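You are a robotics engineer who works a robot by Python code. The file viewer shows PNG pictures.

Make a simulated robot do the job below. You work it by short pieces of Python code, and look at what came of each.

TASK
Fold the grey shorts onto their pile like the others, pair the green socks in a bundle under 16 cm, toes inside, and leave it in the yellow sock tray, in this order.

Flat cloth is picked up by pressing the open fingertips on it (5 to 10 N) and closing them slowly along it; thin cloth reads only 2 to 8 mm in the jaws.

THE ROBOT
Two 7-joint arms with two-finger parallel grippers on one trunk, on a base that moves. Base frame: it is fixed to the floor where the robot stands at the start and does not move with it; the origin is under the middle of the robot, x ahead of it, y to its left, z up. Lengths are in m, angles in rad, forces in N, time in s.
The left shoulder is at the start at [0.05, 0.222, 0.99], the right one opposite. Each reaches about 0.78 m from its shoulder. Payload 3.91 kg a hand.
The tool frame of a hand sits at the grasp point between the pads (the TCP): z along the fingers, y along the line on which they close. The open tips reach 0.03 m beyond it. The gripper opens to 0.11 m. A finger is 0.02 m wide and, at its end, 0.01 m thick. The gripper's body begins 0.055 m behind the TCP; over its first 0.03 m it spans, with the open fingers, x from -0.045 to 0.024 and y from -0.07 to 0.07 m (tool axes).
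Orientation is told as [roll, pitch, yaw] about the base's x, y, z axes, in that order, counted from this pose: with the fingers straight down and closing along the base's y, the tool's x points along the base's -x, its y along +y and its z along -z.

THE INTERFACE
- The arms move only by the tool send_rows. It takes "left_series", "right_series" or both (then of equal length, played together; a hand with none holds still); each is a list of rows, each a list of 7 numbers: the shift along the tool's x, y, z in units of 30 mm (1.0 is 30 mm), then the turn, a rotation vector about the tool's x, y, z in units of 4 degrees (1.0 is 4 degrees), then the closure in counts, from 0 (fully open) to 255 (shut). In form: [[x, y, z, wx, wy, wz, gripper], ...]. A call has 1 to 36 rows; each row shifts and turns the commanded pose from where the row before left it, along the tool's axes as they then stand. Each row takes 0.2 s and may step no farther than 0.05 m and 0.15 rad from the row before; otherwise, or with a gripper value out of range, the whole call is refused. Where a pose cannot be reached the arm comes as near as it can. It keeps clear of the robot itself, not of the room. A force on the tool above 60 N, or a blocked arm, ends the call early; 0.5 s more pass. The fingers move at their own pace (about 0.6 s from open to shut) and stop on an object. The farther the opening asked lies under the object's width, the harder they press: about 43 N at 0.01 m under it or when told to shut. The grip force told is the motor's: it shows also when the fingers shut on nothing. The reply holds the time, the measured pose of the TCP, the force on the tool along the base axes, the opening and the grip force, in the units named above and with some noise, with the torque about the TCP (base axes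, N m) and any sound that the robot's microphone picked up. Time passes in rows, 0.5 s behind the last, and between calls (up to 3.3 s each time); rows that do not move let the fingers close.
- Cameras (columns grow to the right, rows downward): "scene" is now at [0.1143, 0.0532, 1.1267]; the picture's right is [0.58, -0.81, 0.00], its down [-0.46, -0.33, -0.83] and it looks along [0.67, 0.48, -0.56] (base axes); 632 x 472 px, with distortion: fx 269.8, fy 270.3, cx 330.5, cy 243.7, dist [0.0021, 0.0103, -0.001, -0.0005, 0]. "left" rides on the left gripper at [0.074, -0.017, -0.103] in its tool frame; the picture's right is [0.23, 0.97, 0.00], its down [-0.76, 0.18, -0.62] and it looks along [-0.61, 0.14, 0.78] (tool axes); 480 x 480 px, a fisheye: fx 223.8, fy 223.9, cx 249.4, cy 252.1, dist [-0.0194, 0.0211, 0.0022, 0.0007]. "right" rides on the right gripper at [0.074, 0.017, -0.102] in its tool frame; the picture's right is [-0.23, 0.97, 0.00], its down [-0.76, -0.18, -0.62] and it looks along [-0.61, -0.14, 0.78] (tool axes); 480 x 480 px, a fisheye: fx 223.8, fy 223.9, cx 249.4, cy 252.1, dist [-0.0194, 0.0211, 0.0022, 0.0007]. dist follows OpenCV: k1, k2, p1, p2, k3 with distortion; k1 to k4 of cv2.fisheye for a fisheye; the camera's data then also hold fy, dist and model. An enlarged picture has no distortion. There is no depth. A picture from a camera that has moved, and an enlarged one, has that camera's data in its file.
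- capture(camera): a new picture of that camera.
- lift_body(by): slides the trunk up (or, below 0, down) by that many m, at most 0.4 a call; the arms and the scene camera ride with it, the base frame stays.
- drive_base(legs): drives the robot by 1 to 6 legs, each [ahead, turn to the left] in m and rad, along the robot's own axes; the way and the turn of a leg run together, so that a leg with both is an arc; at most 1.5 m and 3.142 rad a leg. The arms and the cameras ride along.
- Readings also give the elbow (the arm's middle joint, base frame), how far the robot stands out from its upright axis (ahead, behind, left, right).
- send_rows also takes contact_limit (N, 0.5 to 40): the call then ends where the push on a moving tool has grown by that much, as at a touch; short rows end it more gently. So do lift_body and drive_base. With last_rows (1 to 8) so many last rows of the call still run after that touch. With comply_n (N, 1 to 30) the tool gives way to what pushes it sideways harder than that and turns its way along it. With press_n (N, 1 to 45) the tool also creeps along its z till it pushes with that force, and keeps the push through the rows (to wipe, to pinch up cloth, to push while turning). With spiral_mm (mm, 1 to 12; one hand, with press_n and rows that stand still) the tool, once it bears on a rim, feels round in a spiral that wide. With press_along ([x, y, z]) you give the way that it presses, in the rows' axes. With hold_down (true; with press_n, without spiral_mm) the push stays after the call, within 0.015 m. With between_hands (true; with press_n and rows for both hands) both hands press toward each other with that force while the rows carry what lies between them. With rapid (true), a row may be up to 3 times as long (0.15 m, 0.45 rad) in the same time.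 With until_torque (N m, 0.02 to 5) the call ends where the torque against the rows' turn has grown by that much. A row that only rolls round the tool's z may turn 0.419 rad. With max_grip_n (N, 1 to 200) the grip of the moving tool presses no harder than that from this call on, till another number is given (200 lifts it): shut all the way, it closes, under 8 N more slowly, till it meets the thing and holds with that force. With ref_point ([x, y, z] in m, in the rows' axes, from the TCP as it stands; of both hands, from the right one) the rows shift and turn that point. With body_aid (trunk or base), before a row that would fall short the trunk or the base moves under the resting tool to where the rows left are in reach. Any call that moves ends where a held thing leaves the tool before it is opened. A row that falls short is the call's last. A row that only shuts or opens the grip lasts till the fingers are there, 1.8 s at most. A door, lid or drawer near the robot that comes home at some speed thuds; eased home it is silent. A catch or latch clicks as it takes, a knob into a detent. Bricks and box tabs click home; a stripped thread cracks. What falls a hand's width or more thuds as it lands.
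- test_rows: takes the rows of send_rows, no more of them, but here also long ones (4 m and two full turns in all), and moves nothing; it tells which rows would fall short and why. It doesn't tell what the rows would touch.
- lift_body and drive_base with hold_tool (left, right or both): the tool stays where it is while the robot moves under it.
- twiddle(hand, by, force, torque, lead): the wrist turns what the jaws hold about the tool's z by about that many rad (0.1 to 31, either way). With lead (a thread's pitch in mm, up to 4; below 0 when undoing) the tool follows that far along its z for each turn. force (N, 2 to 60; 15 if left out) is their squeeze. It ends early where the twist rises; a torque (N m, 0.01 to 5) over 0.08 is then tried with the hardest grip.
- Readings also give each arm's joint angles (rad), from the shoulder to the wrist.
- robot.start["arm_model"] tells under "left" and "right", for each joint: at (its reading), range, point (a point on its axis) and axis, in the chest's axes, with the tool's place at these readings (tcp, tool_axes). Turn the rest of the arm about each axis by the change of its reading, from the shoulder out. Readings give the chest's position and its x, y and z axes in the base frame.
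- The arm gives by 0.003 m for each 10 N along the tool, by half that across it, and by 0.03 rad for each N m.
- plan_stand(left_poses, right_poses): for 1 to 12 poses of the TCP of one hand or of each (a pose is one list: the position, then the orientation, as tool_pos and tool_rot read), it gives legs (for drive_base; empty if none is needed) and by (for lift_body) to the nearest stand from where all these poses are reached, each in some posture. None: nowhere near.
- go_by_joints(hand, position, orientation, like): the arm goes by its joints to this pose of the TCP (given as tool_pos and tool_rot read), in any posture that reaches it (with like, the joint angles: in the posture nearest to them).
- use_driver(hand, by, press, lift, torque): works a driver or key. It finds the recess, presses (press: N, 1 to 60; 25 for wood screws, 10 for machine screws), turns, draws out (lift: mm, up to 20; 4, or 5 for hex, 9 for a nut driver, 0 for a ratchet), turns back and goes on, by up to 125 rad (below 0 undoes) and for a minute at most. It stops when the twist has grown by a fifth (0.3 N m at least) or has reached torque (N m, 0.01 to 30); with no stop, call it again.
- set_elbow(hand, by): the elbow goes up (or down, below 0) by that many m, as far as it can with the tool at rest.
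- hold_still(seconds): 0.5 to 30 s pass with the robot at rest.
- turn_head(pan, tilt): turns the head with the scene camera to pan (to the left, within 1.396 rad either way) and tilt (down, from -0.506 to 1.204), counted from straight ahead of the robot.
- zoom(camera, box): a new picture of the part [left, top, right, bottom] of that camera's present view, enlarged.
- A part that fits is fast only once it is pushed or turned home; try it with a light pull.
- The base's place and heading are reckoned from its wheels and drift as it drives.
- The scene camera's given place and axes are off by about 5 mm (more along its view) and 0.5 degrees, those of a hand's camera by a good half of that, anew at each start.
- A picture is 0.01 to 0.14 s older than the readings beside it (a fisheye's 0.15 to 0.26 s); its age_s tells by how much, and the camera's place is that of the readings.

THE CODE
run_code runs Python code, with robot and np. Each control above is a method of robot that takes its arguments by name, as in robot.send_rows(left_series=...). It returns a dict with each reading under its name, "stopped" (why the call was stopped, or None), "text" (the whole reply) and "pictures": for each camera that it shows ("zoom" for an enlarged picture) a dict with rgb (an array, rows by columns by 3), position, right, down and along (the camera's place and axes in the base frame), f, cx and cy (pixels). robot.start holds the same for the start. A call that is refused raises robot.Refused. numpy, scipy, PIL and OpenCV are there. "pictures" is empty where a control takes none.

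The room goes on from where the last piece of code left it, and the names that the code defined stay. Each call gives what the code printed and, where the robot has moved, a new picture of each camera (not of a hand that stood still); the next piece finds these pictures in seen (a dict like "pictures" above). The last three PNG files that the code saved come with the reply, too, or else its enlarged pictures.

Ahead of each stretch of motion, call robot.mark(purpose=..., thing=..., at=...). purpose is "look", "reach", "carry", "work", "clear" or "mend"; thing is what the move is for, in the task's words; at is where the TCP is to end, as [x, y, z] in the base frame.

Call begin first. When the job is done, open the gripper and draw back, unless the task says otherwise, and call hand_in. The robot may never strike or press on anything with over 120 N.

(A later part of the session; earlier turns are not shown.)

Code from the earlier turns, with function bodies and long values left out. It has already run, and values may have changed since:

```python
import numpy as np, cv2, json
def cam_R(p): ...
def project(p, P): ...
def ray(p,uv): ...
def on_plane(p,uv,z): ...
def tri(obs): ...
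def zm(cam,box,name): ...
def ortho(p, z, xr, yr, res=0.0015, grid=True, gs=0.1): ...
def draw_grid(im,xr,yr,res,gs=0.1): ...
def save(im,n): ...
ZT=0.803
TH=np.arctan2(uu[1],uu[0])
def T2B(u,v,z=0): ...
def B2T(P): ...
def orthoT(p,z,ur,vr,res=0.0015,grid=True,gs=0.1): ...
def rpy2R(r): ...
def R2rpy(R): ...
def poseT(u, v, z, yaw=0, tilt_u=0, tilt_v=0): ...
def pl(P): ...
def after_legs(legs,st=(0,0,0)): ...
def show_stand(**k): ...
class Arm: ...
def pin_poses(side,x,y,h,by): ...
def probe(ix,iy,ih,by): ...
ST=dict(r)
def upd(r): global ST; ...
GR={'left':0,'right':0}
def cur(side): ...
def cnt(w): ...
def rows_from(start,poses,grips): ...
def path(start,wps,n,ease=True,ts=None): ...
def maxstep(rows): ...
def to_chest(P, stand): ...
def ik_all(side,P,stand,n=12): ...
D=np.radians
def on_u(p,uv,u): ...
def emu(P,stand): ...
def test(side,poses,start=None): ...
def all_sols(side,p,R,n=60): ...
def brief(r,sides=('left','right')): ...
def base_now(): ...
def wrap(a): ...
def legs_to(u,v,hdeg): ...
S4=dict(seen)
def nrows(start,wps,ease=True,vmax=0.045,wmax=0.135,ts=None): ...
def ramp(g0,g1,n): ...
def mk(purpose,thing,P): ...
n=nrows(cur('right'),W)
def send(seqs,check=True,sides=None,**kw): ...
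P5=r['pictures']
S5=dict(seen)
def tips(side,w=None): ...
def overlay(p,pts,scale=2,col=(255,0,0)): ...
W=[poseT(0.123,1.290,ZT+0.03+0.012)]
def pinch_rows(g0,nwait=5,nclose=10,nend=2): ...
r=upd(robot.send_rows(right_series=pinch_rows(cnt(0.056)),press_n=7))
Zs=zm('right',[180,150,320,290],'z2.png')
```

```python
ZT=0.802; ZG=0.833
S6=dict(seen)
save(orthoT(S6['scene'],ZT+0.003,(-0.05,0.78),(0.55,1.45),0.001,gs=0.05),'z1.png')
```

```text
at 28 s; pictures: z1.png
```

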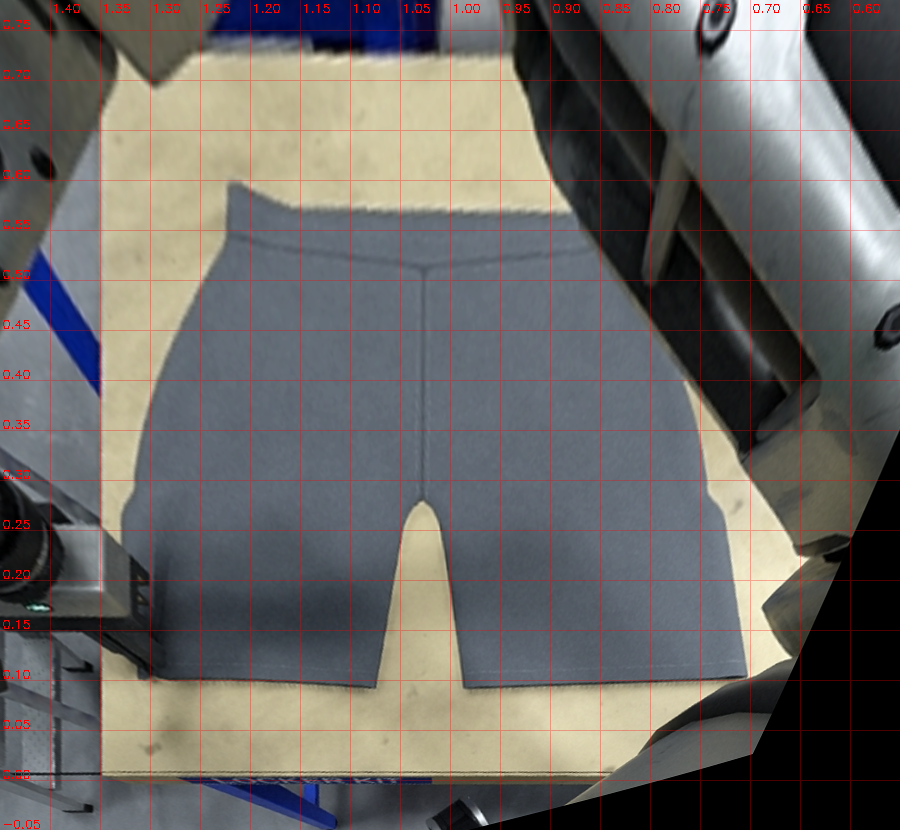

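```python
W=[poseT(0.127,1.25,ZG+0.06,tilt_v=D(8)),poseT(0.135,1.17,ZG+0.105,tilt_v=D(17)),poseT(0.15,1.075,ZG+0.115,tilt_v=D(25))]
mk('work','grey shorts',W[-1])
r=send({'right':(path(cur('right'),W,12),255)})
print(r['right_gripper_width'])
```

```text
t 30.4 stopped=None
 right T [0.1506 1.0746 0.9445] z-axis [-0.01  0.42 -0.91] F [-1.0, 1.7, 0.5] w 0.0038 gf 43.3 q [2.238, 0.885, -2.187, 2.365, 1.641, -0.834, 1.991] el [0.22 0.73 1.21]
 chest T [-0.202  0.976  1.09 ] heading 34.0
0.0038
at 31 s; pictures: scene, right
```

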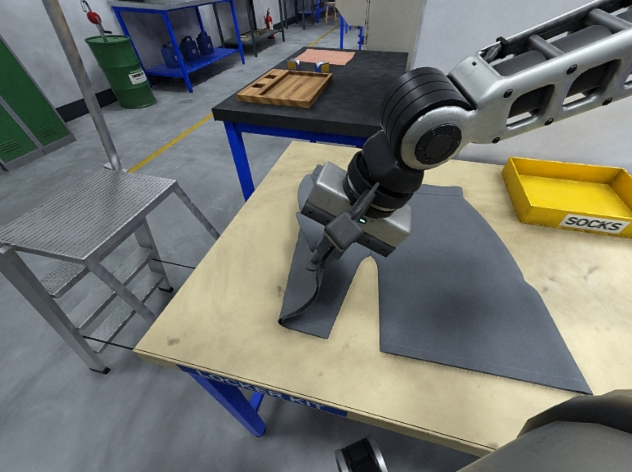

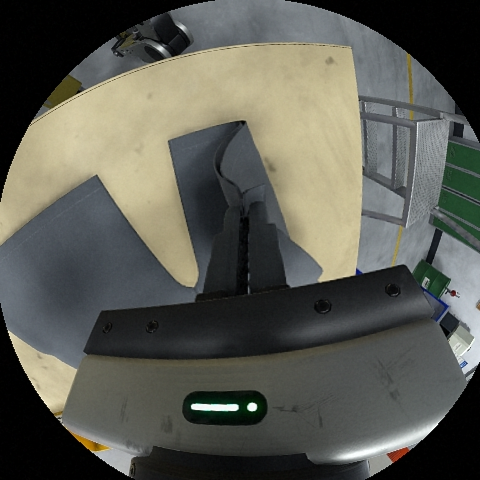

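```python
c,h=base_now()
mk('reach','grey shorts',poseT(0.535,1.19,ZG))
r=upd(robot.drive_base(legs=[[0.0,float(wrap(TH+D(-30)-h))]],hold_tool='right')); brief(r)
robot.turn_head(pan=0.6,tilt=0.72)
```

```text
t 40.5 stopped=None
 left T [0.3896 1.145  1.0595] z-axis [ 0.26  0.   -0.97] F [2.1, -0.8, 0.1] w 0.1100 gf 0.0 q [2.114, 1.306, -1.71, 1.689, 1.552, -1.773, -2.271] el [0.16 1.35 1.14]
 right T [0.1501 1.0769 0.9444] z-axis [-0.01  0.42 -0.91] F [1.5, -0.2, 0.9] w 0.0038 gf 43.5 q [1.808, -0.382, -1.677, 1.337, 2.032, -1.044, 1.096] el [0.02 0.74 1.15]
 chest T [-0.202  0.976  1.09 ] heading -29.7
at 42 s; pictures: scene, left
```

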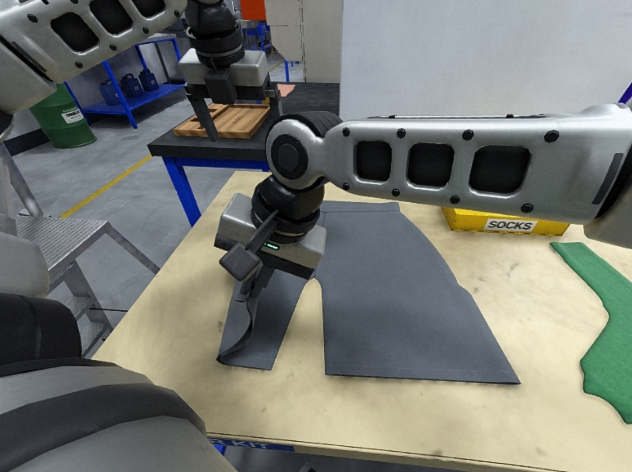

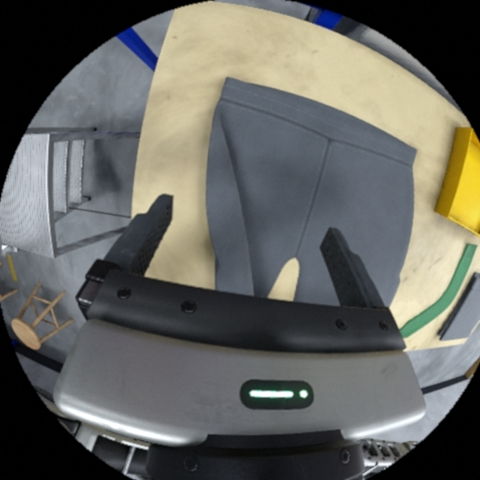

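```python
S7=dict(seen)
save(orthoT(S7['left'],ZT+0.003,(-0.05,0.78),(0.55,1.45),0.001,gs=0.05),'z1.png')
save(orthoT(S7['scene'],ZT+0.003,(-0.05,0.78),(0.55,1.45),0.001,gs=0.05),'z2.png')
Zs=zm('left',[170,60,330,220],'z3.png')
```

```text
at 42 s; pictures: z1.png, z2.png, z3.png
```

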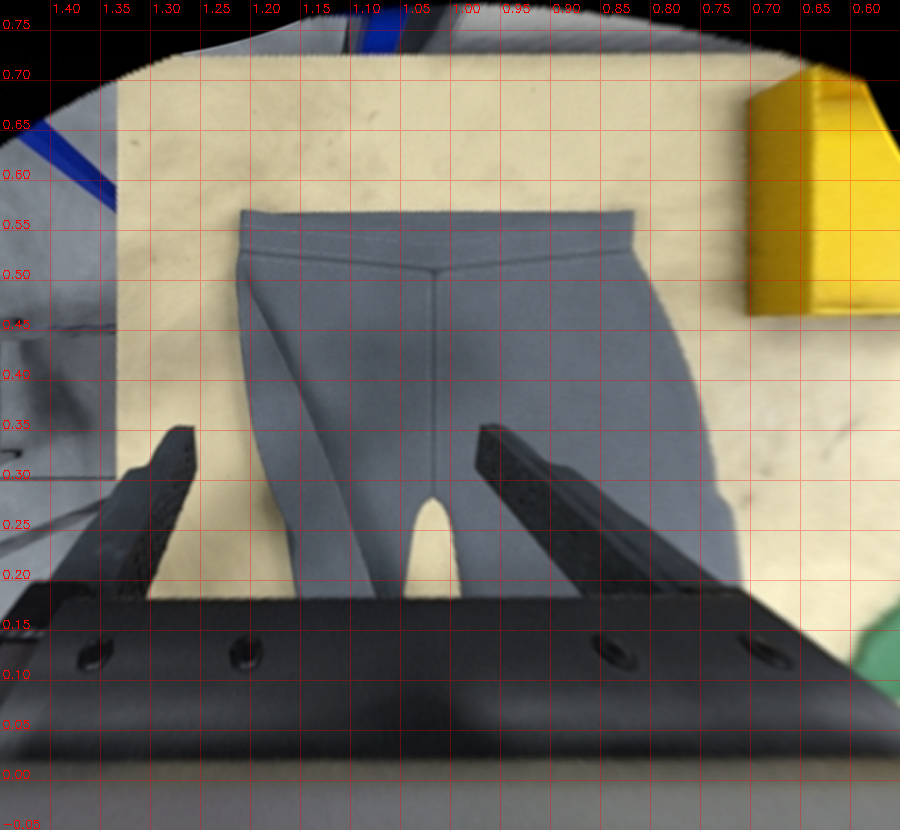

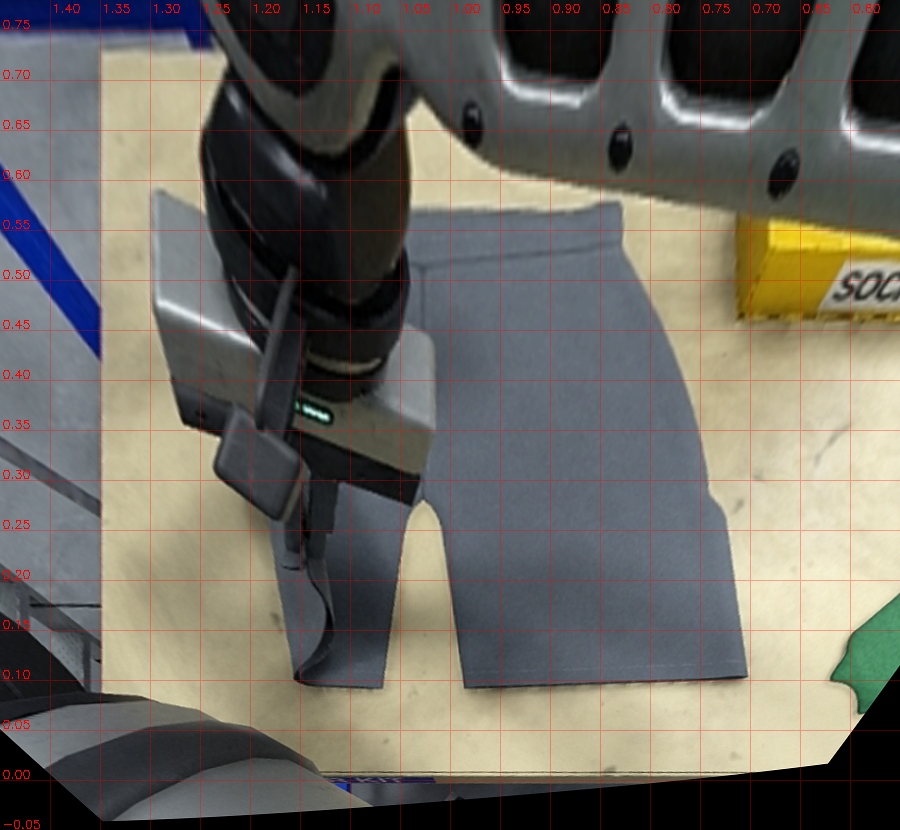

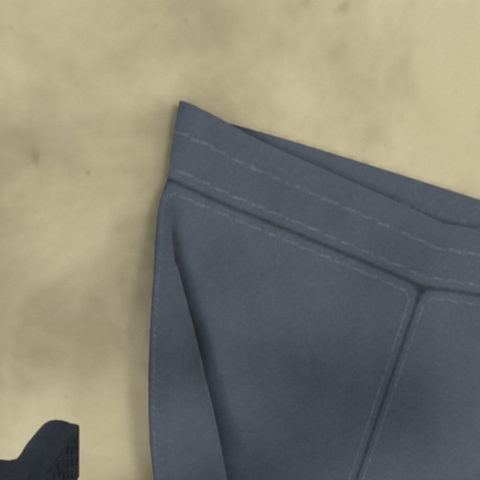

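```python
W=[poseT(0.525,1.172,ZG+0.09,yaw=np.pi,tilt_u=D(11)),poseT(0.535,1.174,ZG+0.04,yaw=np.pi,tilt_u=D(10))]
n=nrows(cur('left'),W); print(n)
mk('reach','grey shorts',poseT(0.54,1.174,ZG))
r=send({'left':(path(cur('left'),W,n),ramp(0,cnt(0.052),n))})
p=robot.capture(camera='left')['pictures']['left']
im=orthoT(p,ZT+0.004,(0.42,0.66),(1.0,1.36),0.0005,gs=0.02); save(im,'z1.png')
save(overlay(p,tips('left')),'z2.png')
```

```text
8
t 44.6 stopped=None
 left T [0.5347 1.1739 0.8729] z-axis [ 0.18 -0.   -0.98] F [-0.1, -1.4, 0.5] w 0.0521 gf 0.1 q [1.618, 0.976, -1.805, 0.838, 1.656, -1.278, -2.763] el [0.23 1.26 1.09]
 chest T [-0.202  0.976  1.09 ] heading -29.7
at 45 s; pictures: scene, left, z1.png, z2.png
```

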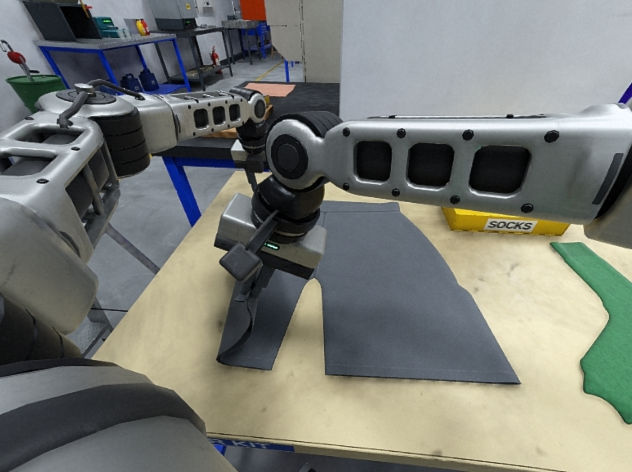

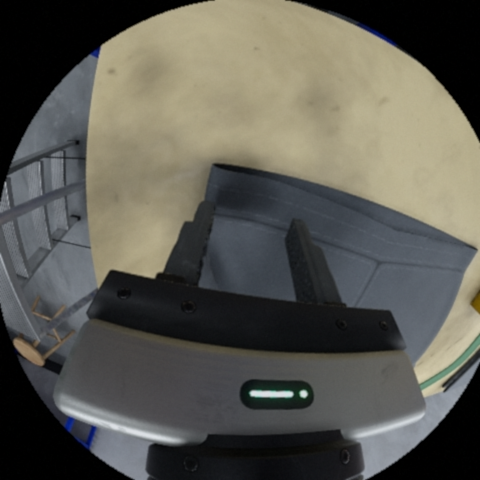

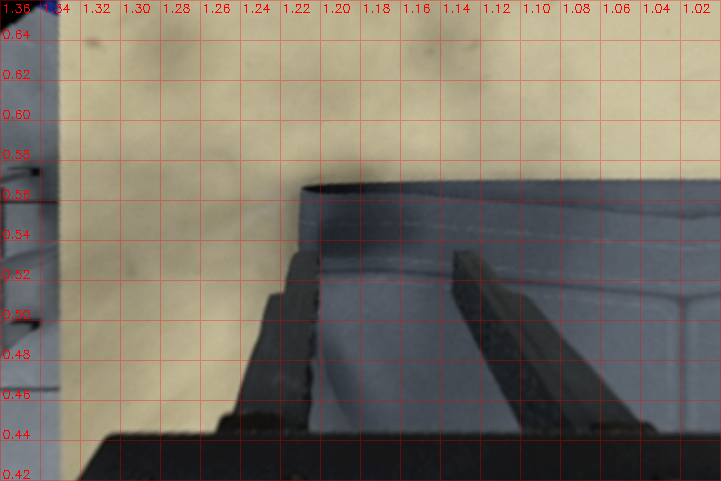

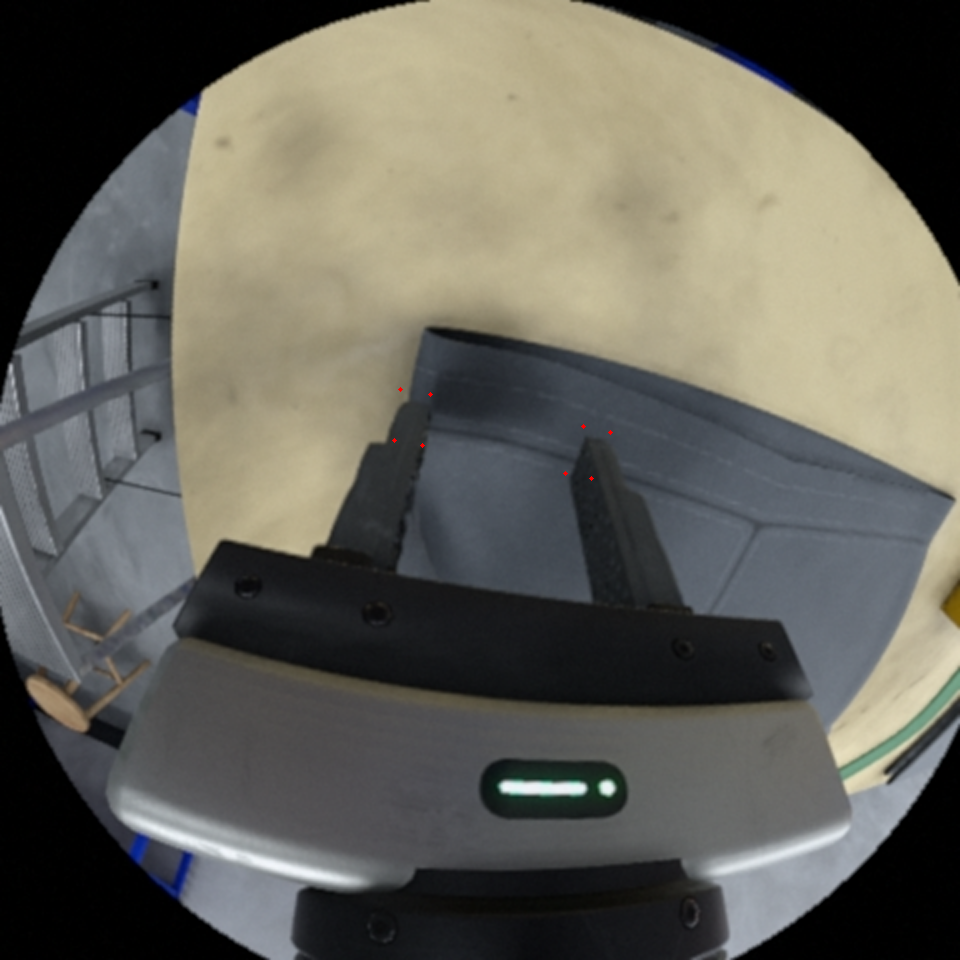

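```python
W=[poseT(0.537,1.172,ZG+0.011,yaw=np.pi,tilt_u=D(10))]
r=send({'left':(path(cur('left'),W,3),cnt(0.052))})
r=upd(robot.send_rows(left_series=pinch_rows(cnt(0.052),nwait=3),press_n=7)); GR['left']=255
brief(r)
Zs=zm('left',[170,130,330,290],'z2.png')
p=robot.capture(camera='scene')['pictures']['scene']
save(orthoT(p,ZT+0.003,(-0.05,0.78),(0.55,1.45),0.001,gs=0.05),'z1.png')
```

```text
t 45.6 stopped=None
 left T [0.5378 1.1717 0.8441] z-axis [ 0.17 -0.   -0.99] F [0.6, -0.1, 1.0] w 0.0521 gf 0.0 q [1.541, 0.935, -1.787, 0.766, 1.676, -1.234, -2.793] el [0.23 1.25 1.08]
 chest T [-0.202  0.976  1.09 ] heading -29.7
t 63.7 stopped=None
 left T [0.54   1.1708 0.8346] z-axis [ 0.17  0.   -0.98] F [0.0, -0.3, 6.9] w 0.0073 gf 10.4 q [1.506, 0.916, -1.766, 0.731, 1.672, -1.213, -2.801] el [0.23 1.24 1.07]
 right T [0.1496 1.0764 0.9447] z-axis [-0.01  0.42 -0.91] F [1.3, 0.5, 0.3] w 0.0038 gf 42.5 q [1.808, -0.382, -1.677, 1.337, 2.032, -1.044, 1.096] el [0.02 0.74 1.15]
 chest T [-0.203  0.976  1.09 ] heading -29.7
at 64 s; pictures: scene, left, z2.png, z1.png
```

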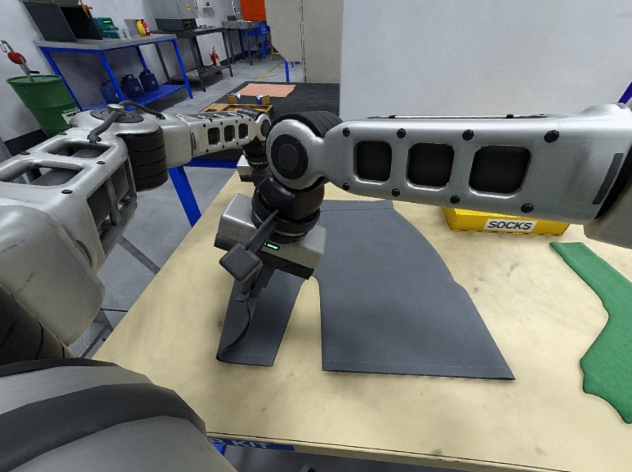

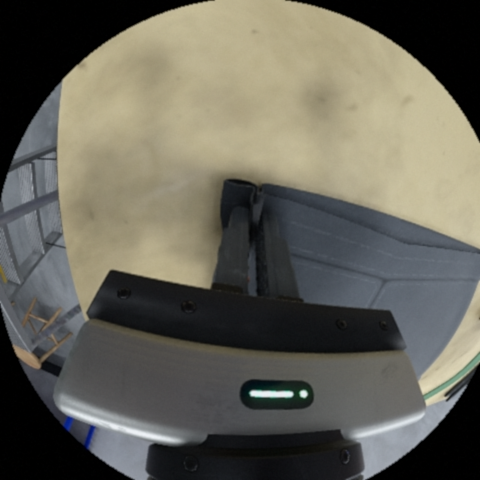

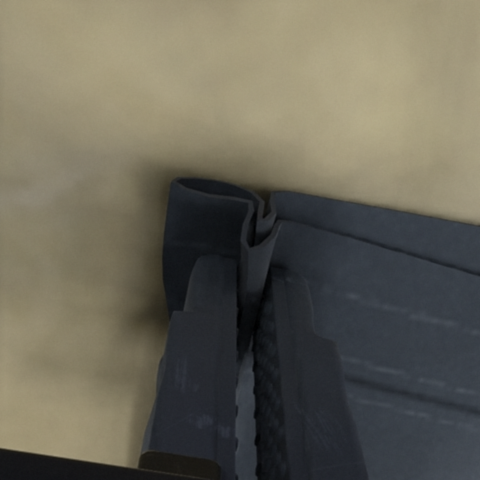

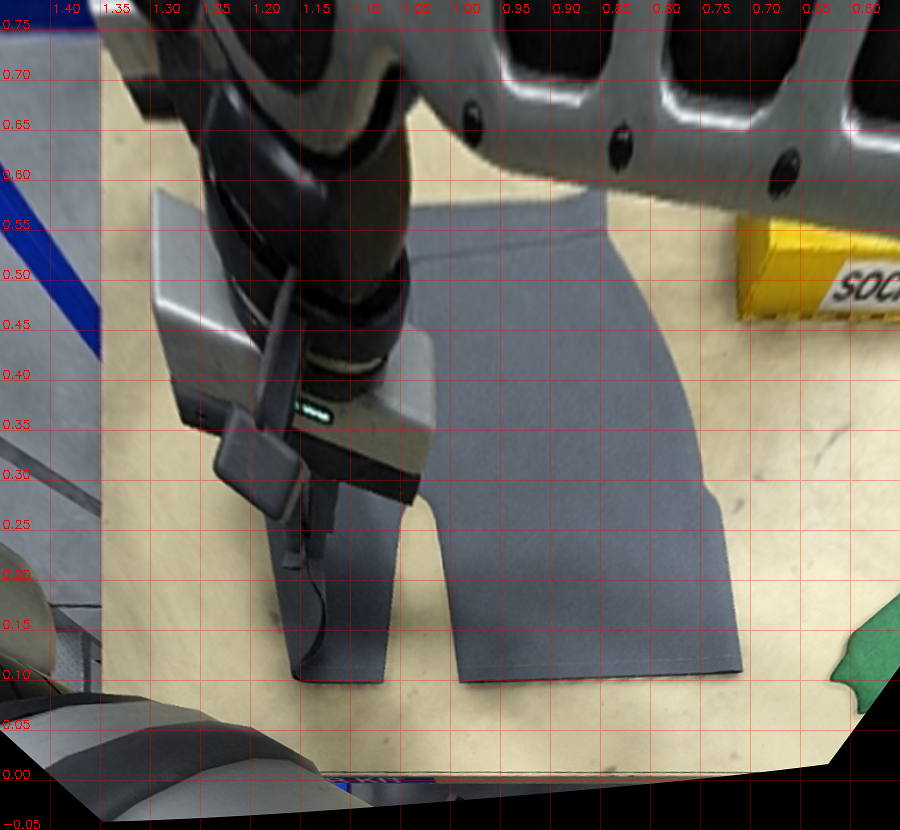

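```python
def tipT(u,v,h,yaw=0,tu=0,tv=0):
    p,R=poseT(u,v,ZT+h,D(yaw),D(tu),D(tv)); return p-0.03*R[:,2],R
def tipnow(sd):
    p,R=cur(sd); t=B2T(p+0.03*R[:,2]); t[2]-=ZT; return t
print(tipnow('left'),tipnow('right'))
WR=[tipT(0.137,1.04,0.19,0,0,27),tipT(0.130,0.96,0.205,0,0,29),tipT(0.129,0.87,0.16,0,0,32),tipT(0.130,0.812,0.095,0,0,35),tipT(0.131,0.785,0.038,0,0,36)]
WL=[tipT(0.545,1.12,0.07,180,13,4),tipT(0.546,1.03,0.11,180,20,10),tipT(0.547,0.965,0.095,180,28,15),tipT(0.549,0.927,0.06,180,33,19),tipT(0.55,0.912,0.032,180,35,20)]
ts=[0,0.24,0.46,0.68,0.86,1]
n=18
mk('work','grey shorts',WR[-1])
r=send({'left':(path(cur('left'),WL,n,ts=ts),255),'right':(path(cur('right'),WR,n,ts=ts),255)})
```

```text
[0.54523892 1.17078069 0.0030582 ] [0.14940243 1.08906287 0.11549402]
t 67.8 stopped=None
 left T [0.5332 0.9034 0.8522] z-axis [ 0.56  0.32 -0.77] F [-0.3, -0.9, 0.9] w 0.0063 gf 6.3 q [1.513, 0.229, -1.953, 0.6, 1.141, -1.248, -2.059] el [0.23 1.04 1.07]
 right T [0.1314 0.7674 0.8646] z-axis [-0.    0.59 -0.81] F [2.7, 1.3, 0.3] w 0.0038 gf 42.9 q [1.436, 0.56, -1.635, 1.684, 2.005, -1.122, 0.452] el [-0.11  0.51  1.06]
 chest T [-0.202  0.976  1.092] heading -29.7
at 68 s; pictures: scene, right, left
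```

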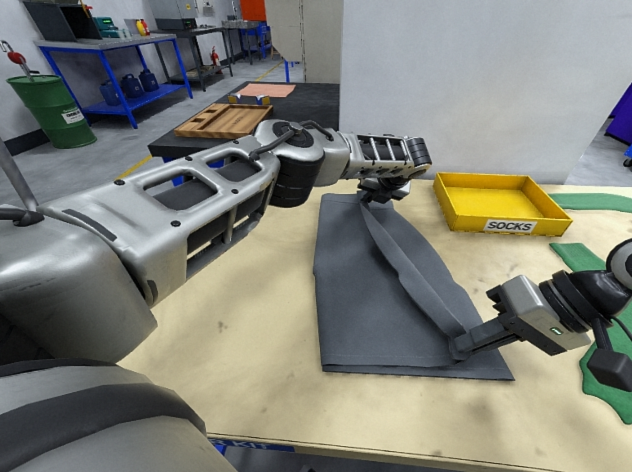

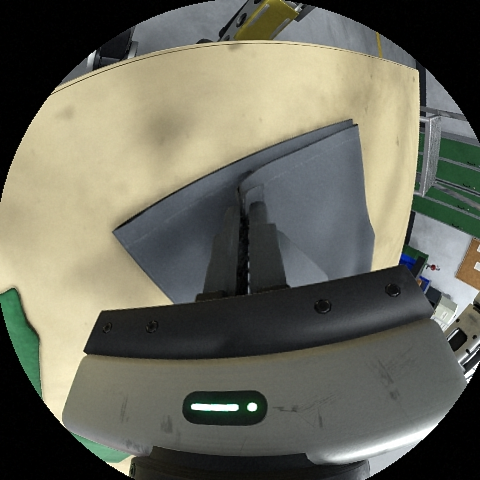

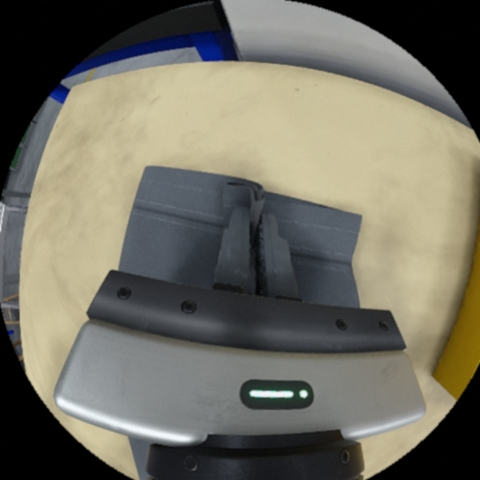

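```python
S8=dict(seen)
Zs=zm('scene',[280,170,560,400],'z1.png')
a=orthoT(S8['scene'],ZT+0.008,(0.0,0.7),(0.6,1.15),0.001,gs=0.05)
b=orthoT(S8['left'],ZT+0.008,(0.0,0.7),(0.6,1.15),0.001,gs=0.05)
c_=orthoT(S8['right'],ZT+0.008,(0.0,0.7),(0.6,1.15),0.001,gs=0.05)
save(np.hstack([a,b,c_]),'z2.png')
Zs=zm('scene',[400,280,530,390],'z3.png')
```

```text
at 68 s; pictures: z1.png, z2.png, z3.png
```

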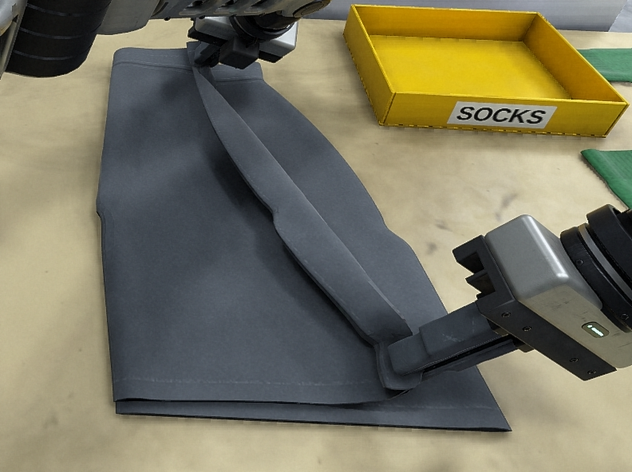

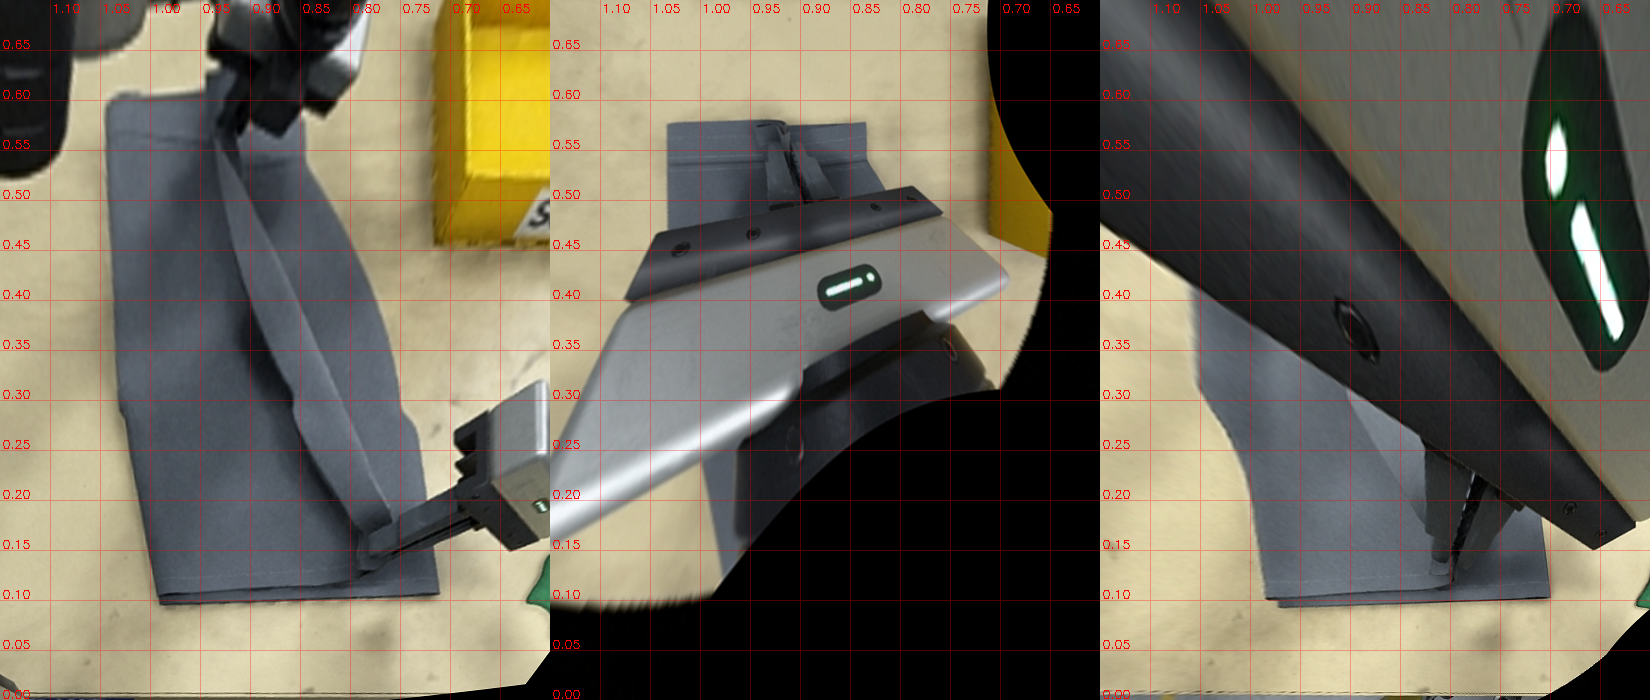

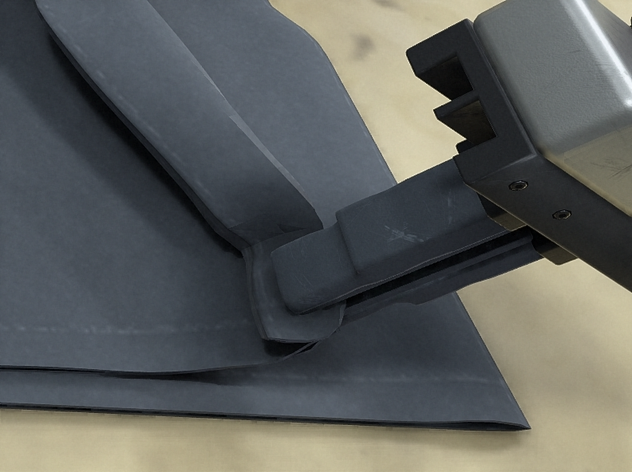

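```python
WR=[tipT(0.131,0.776,0.031,0,0,33),tipT(0.131,0.735,0.024,0,0,24),tipT(0.131,0.69,0.028,0,0,18),tipT(0.15,0.67,0.09,0,0,8)]
WL=[tipT(0.55,0.904,0.029,180,35,17),tipT(0.55,0.865,0.026,180,37,7),tipT(0.548,0.828,0.032,180,39,0),tipT(0.52,0.83,0.10,180,35,0)]
ts=[0,0.25,0.52,0.76,1]; n=14
g=ramp(255,cnt(0.03),3)+[cnt(0.03)]*(n-3)
mk('clear','grey shorts',WR[-1])
r=send({'left':(path(cur('left'),WL,n,ease=False,ts=ts),g),'right':(path(cur('right'),WR,n,ease=False,ts=ts),g)})
Zs=zm('scene',[280,170,560,400],'z1.png')
```

```text
t 71.2 stopped=None
 left T [0.5028 0.8303 0.9265] z-axis [ 0.58 -0.   -0.82] F [2.5, 0.1, -1.2] w 0.0304 gf 0.0 q [1.686, 0.339, -1.866, 0.929, 1.23, -1.175, -1.909] el [0.24 1.07 1.12]
 right T [0.1501 0.6659 0.9224] z-axis [ 0.    0.14 -0.99] F [1.0, 0.4, -0.6] w 0.0300 gf 0.0 q [1.759, 0.534, -1.761, 1.606, 1.854, -1.401, 0.517] el [-0.11  0.51  1.14]
 chest T [-0.202  0.976  1.09 ] heading -29.7
at 71 s; pictures: scene, right, left, z1.png
```

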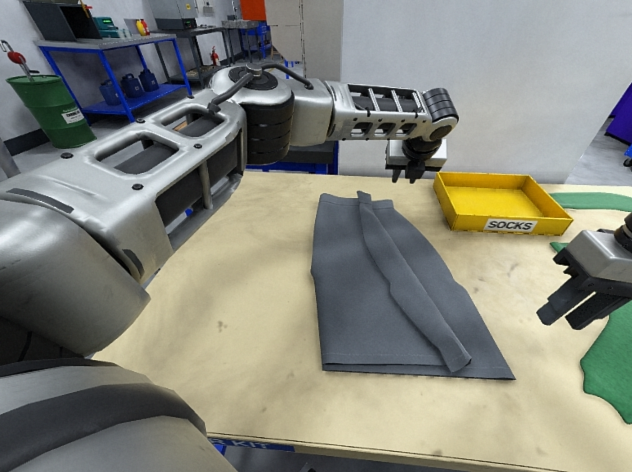

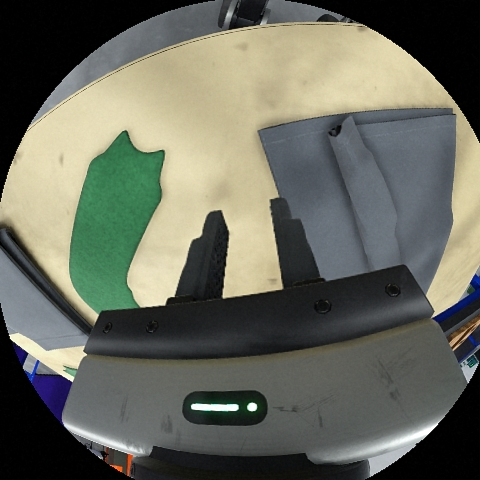

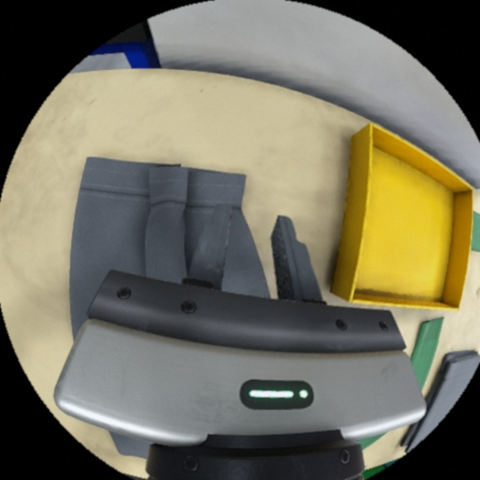

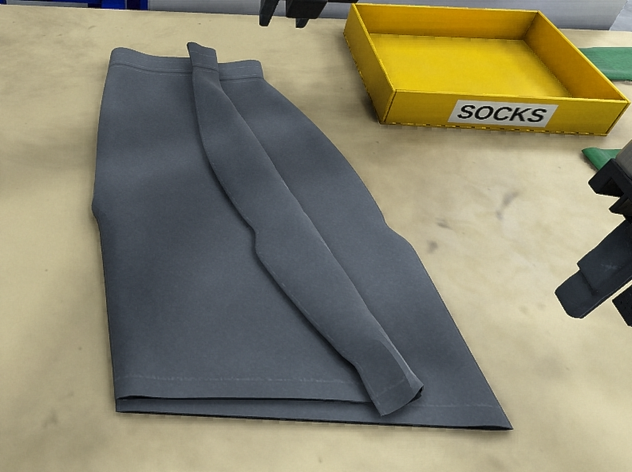

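```python
S9=dict(seen)
a=orthoT(S9['scene'],ZT+0.012,(0.0,0.7),(0.6,1.15),0.001,gs=0.05)
b=orthoT(S9['left'],ZT+0.012,(0.0,0.7),(0.6,1.15),0.001,gs=0.05)
c_=orthoT(S9['right'],ZT+0.012,(0.0,0.7),(0.6,1.15),0.001,gs=0.05)
save(np.hstack([a,b,c_]),'z1.png')
Z9a=zm('scene',[410,310,520,392],'z2.png')
Z9b=zm('right',[290,90,400,200],'z3.png')
```

```text
at 71 s; pictures: z1.png, z2.png, z3.png
```

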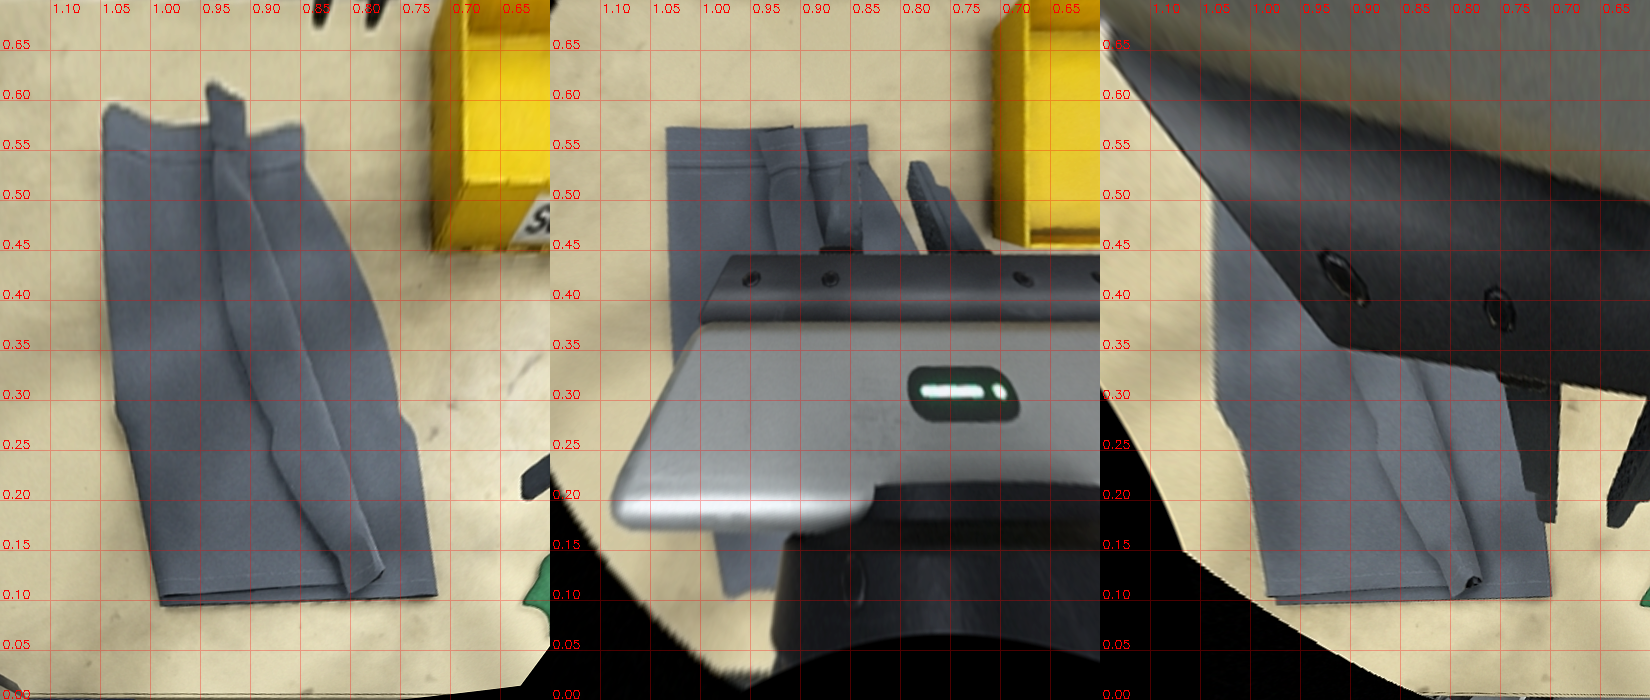

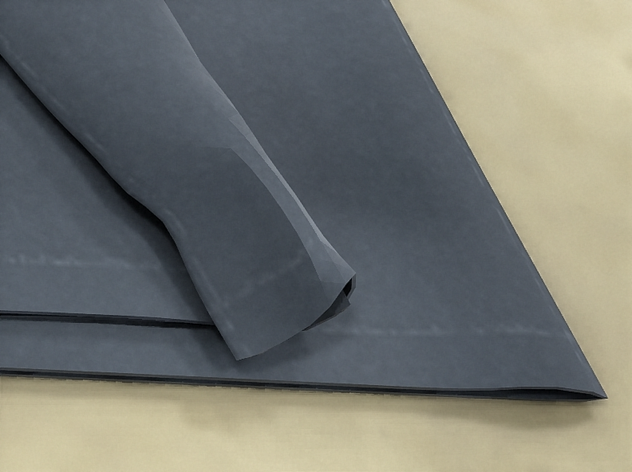

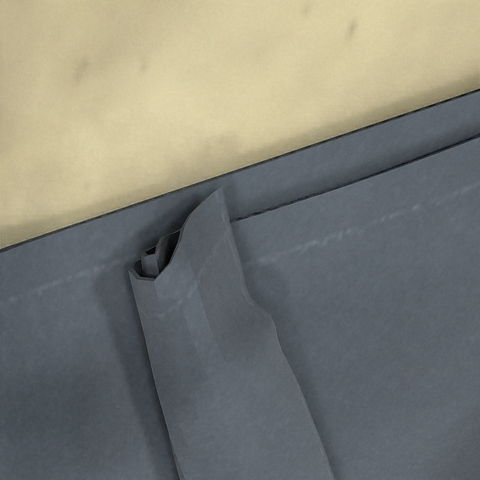

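```python
P0=np.array([0.125,0.768]); dd=np.array([0.96,0.28]); nn=np.array([0.28,-0.96])
def comb(s,x,h,yaw,beta=0):
    q=P0+s*dd+x*nn
    return tipT(q[0],q[1],h+0.01*np.sin(D(abs(beta))),yaw,0.28*beta,-0.96*beta)
WL=[tipT(0.47,0.91,0.10,225,17,0),comb(0.355,-0.088,0.07,280),comb(0.355,-0.088,0.03,286)]
WR=[tipT(0.18,0.79,0.10,50,0,4),comb(0.11,-0.085,0.07,100),comb(0.11,-0.085,0.03,106)]
ts=[0,0.42,0.85,1]
n=max(nrows(cur('left'),WL,ts=ts),nrows(cur('right'),WR,ts=ts)); print(n)
mk('mend','grey shorts',comb(0.11,0.07,0.035,106))
g=ramp(cnt(0.03),0,6)+[0]*(n-6)
r=send({'left':(path(cur('left'),WL,n,ts=ts),g),'right':(path(cur('right'),WR,n,ts=ts),g)})
pc={k:robot.capture(camera=k)['pictures'][k] for k in ('scene','left','right')}
def mark_tips(im,ur,vr,res,sides=('left','right')):
    for sd in sides:
        for q in B2T(tips(sd)): cv2.circle(im,(int(round((vr[1]-q[1])/res)),int(round((ur[1]-q[0])/res))),2,(0,255,255),-1)
    return im
save(np.hstack([mark_tips(orthoT(pc[k],ZT+0.010,(0.0,0.7),(0.6,1.15),0.001,gs=0.05),(0.0,0.7),(0.6,1.15),0.001) for k in pc]),'z1.png')
```

```text
22
t 75.9 stopped=None
 left T [0.4407 0.9512 0.8627] z-axis [-0.01  0.01 -1.  ] F [0.3, -0.6, 1.1] w 0.1098 gf 0.1 q [1.564, 0.646, -1.7, 1.035, 1.635, -1.463, -0.389] el [0.25 1.16 1.08]
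 right T [0.2059 0.8803 0.8604] z-axis [-0. -0. -1.] F [0.7, 0.8, 0.1] w 0.1100 gf 0.1 q [1.6, -0.148, -1.742, 1.286, 1.649, -1.417, -0.941] el [0.02 0.67 1.1 ]
 chest T [-0.202  0.976  1.09 ] heading -29.7
at 76 s; pictures: scene, right, left, z1.png
```

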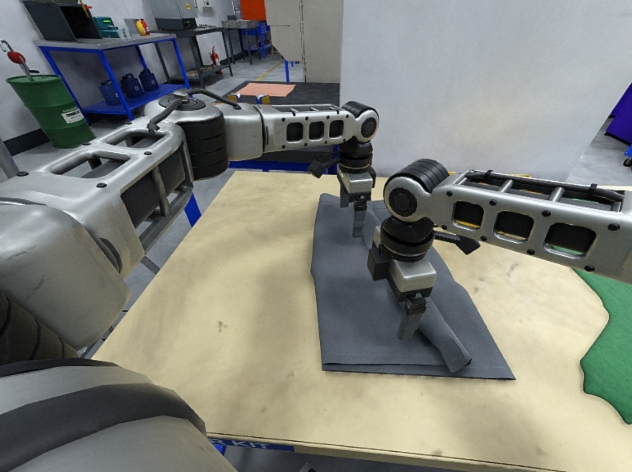

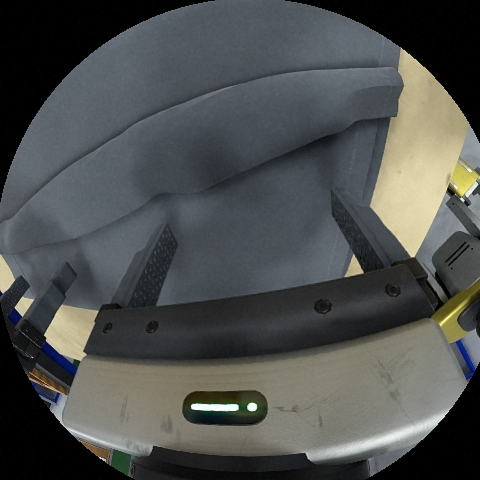

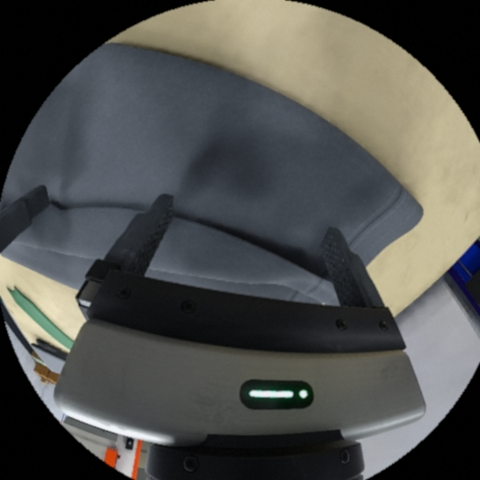

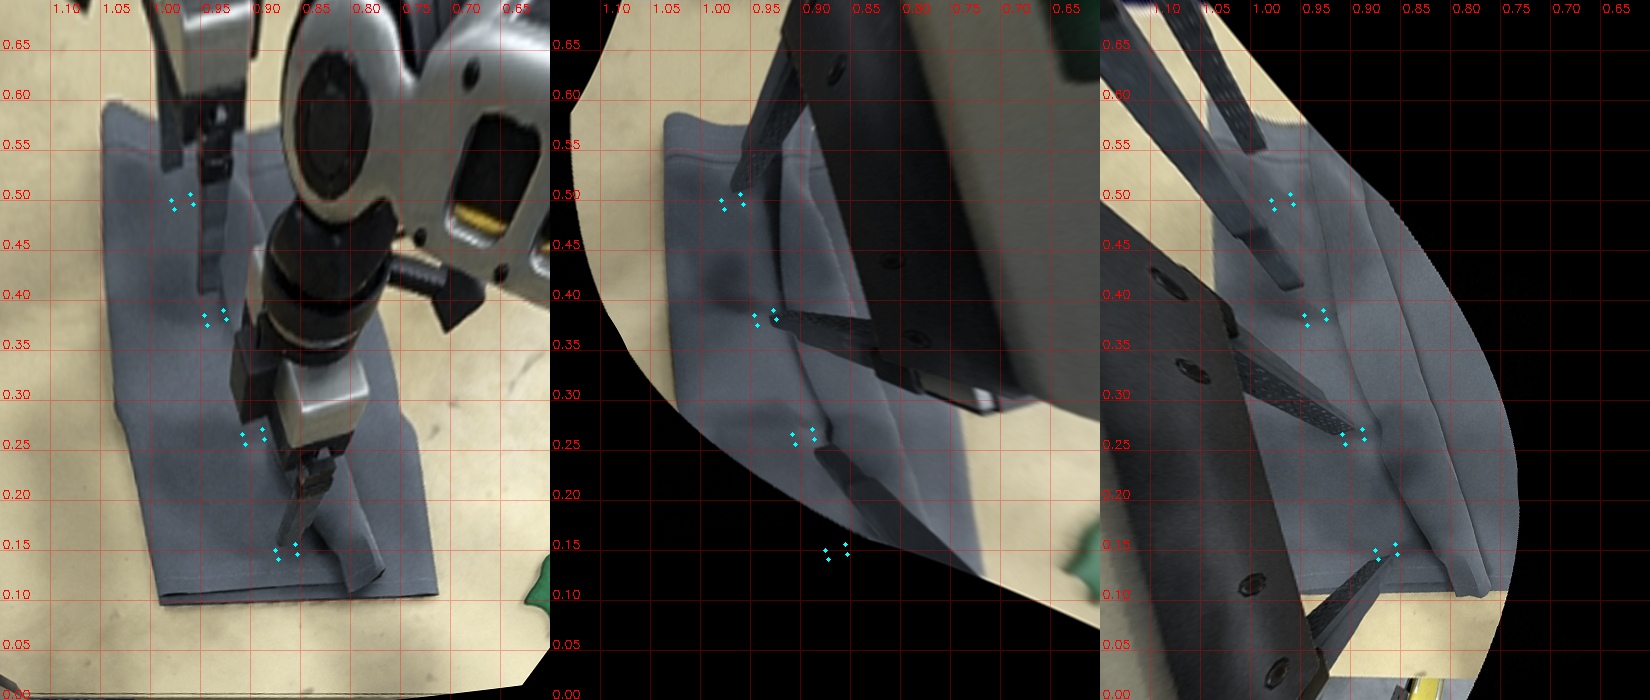

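```python
WL=[comb(0.355,-0.089,0.0095,286),comb(0.355,-0.075,0.0085,286),comb(0.355,-0.01,0.0085,286,5)]
WR=[comb(0.11,-0.086,0.0095,106),comb(0.11,-0.070,0.0085,106),comb(0.11,-0.005,0.0085,106)]
ts=[0,0.27,0.42,1]; n=11
r=send({'left':(path(cur('left'),WL,n,ease=False,ts=ts),0),'right':(path(cur('right'),WR,n,ease=False,ts=ts),0)})
def views(z=0.010,ur=(0.0,0.7),vr=(0.6,1.15),res=0.001,cams=('scene','left','right'),name='z1.png',gs=0.05):
    global pc
    pc={k:robot.capture(camera=k)['pictures'][k] for k in cams}
    save(np.hstack([mark_tips(orthoT(pc[k],ZT+z,ur,vr,res,gs=gs),ur,vr,res) for k in pc]),name)
views()
```

```text
t 78.6 stopped=None
 left T [0.462  0.8796 0.8416] z-axis [ 0.02 -0.08 -1.  ] F [-0.7, 1.5, -0.1] w 0.1098 gf 0.0 q [1.494, 0.38, -1.66, 0.653, 1.663, -1.37, -0.51] el [0.24 1.08 1.07]
 right T [0.2288 0.8035 0.8401] z-axis [ 0. -0. -1.] F [0.5, 1.1, -0.4] w 0.1100 gf 0.1 q [1.571, -0.021, -1.784, 1.222, 1.639, -1.37, -1.131] el [0.   0.63 1.09]
 chest T [-0.202  0.976  1.09 ] heading -29.7
at 79 s; pictures: scene, right, left, z1.png
```

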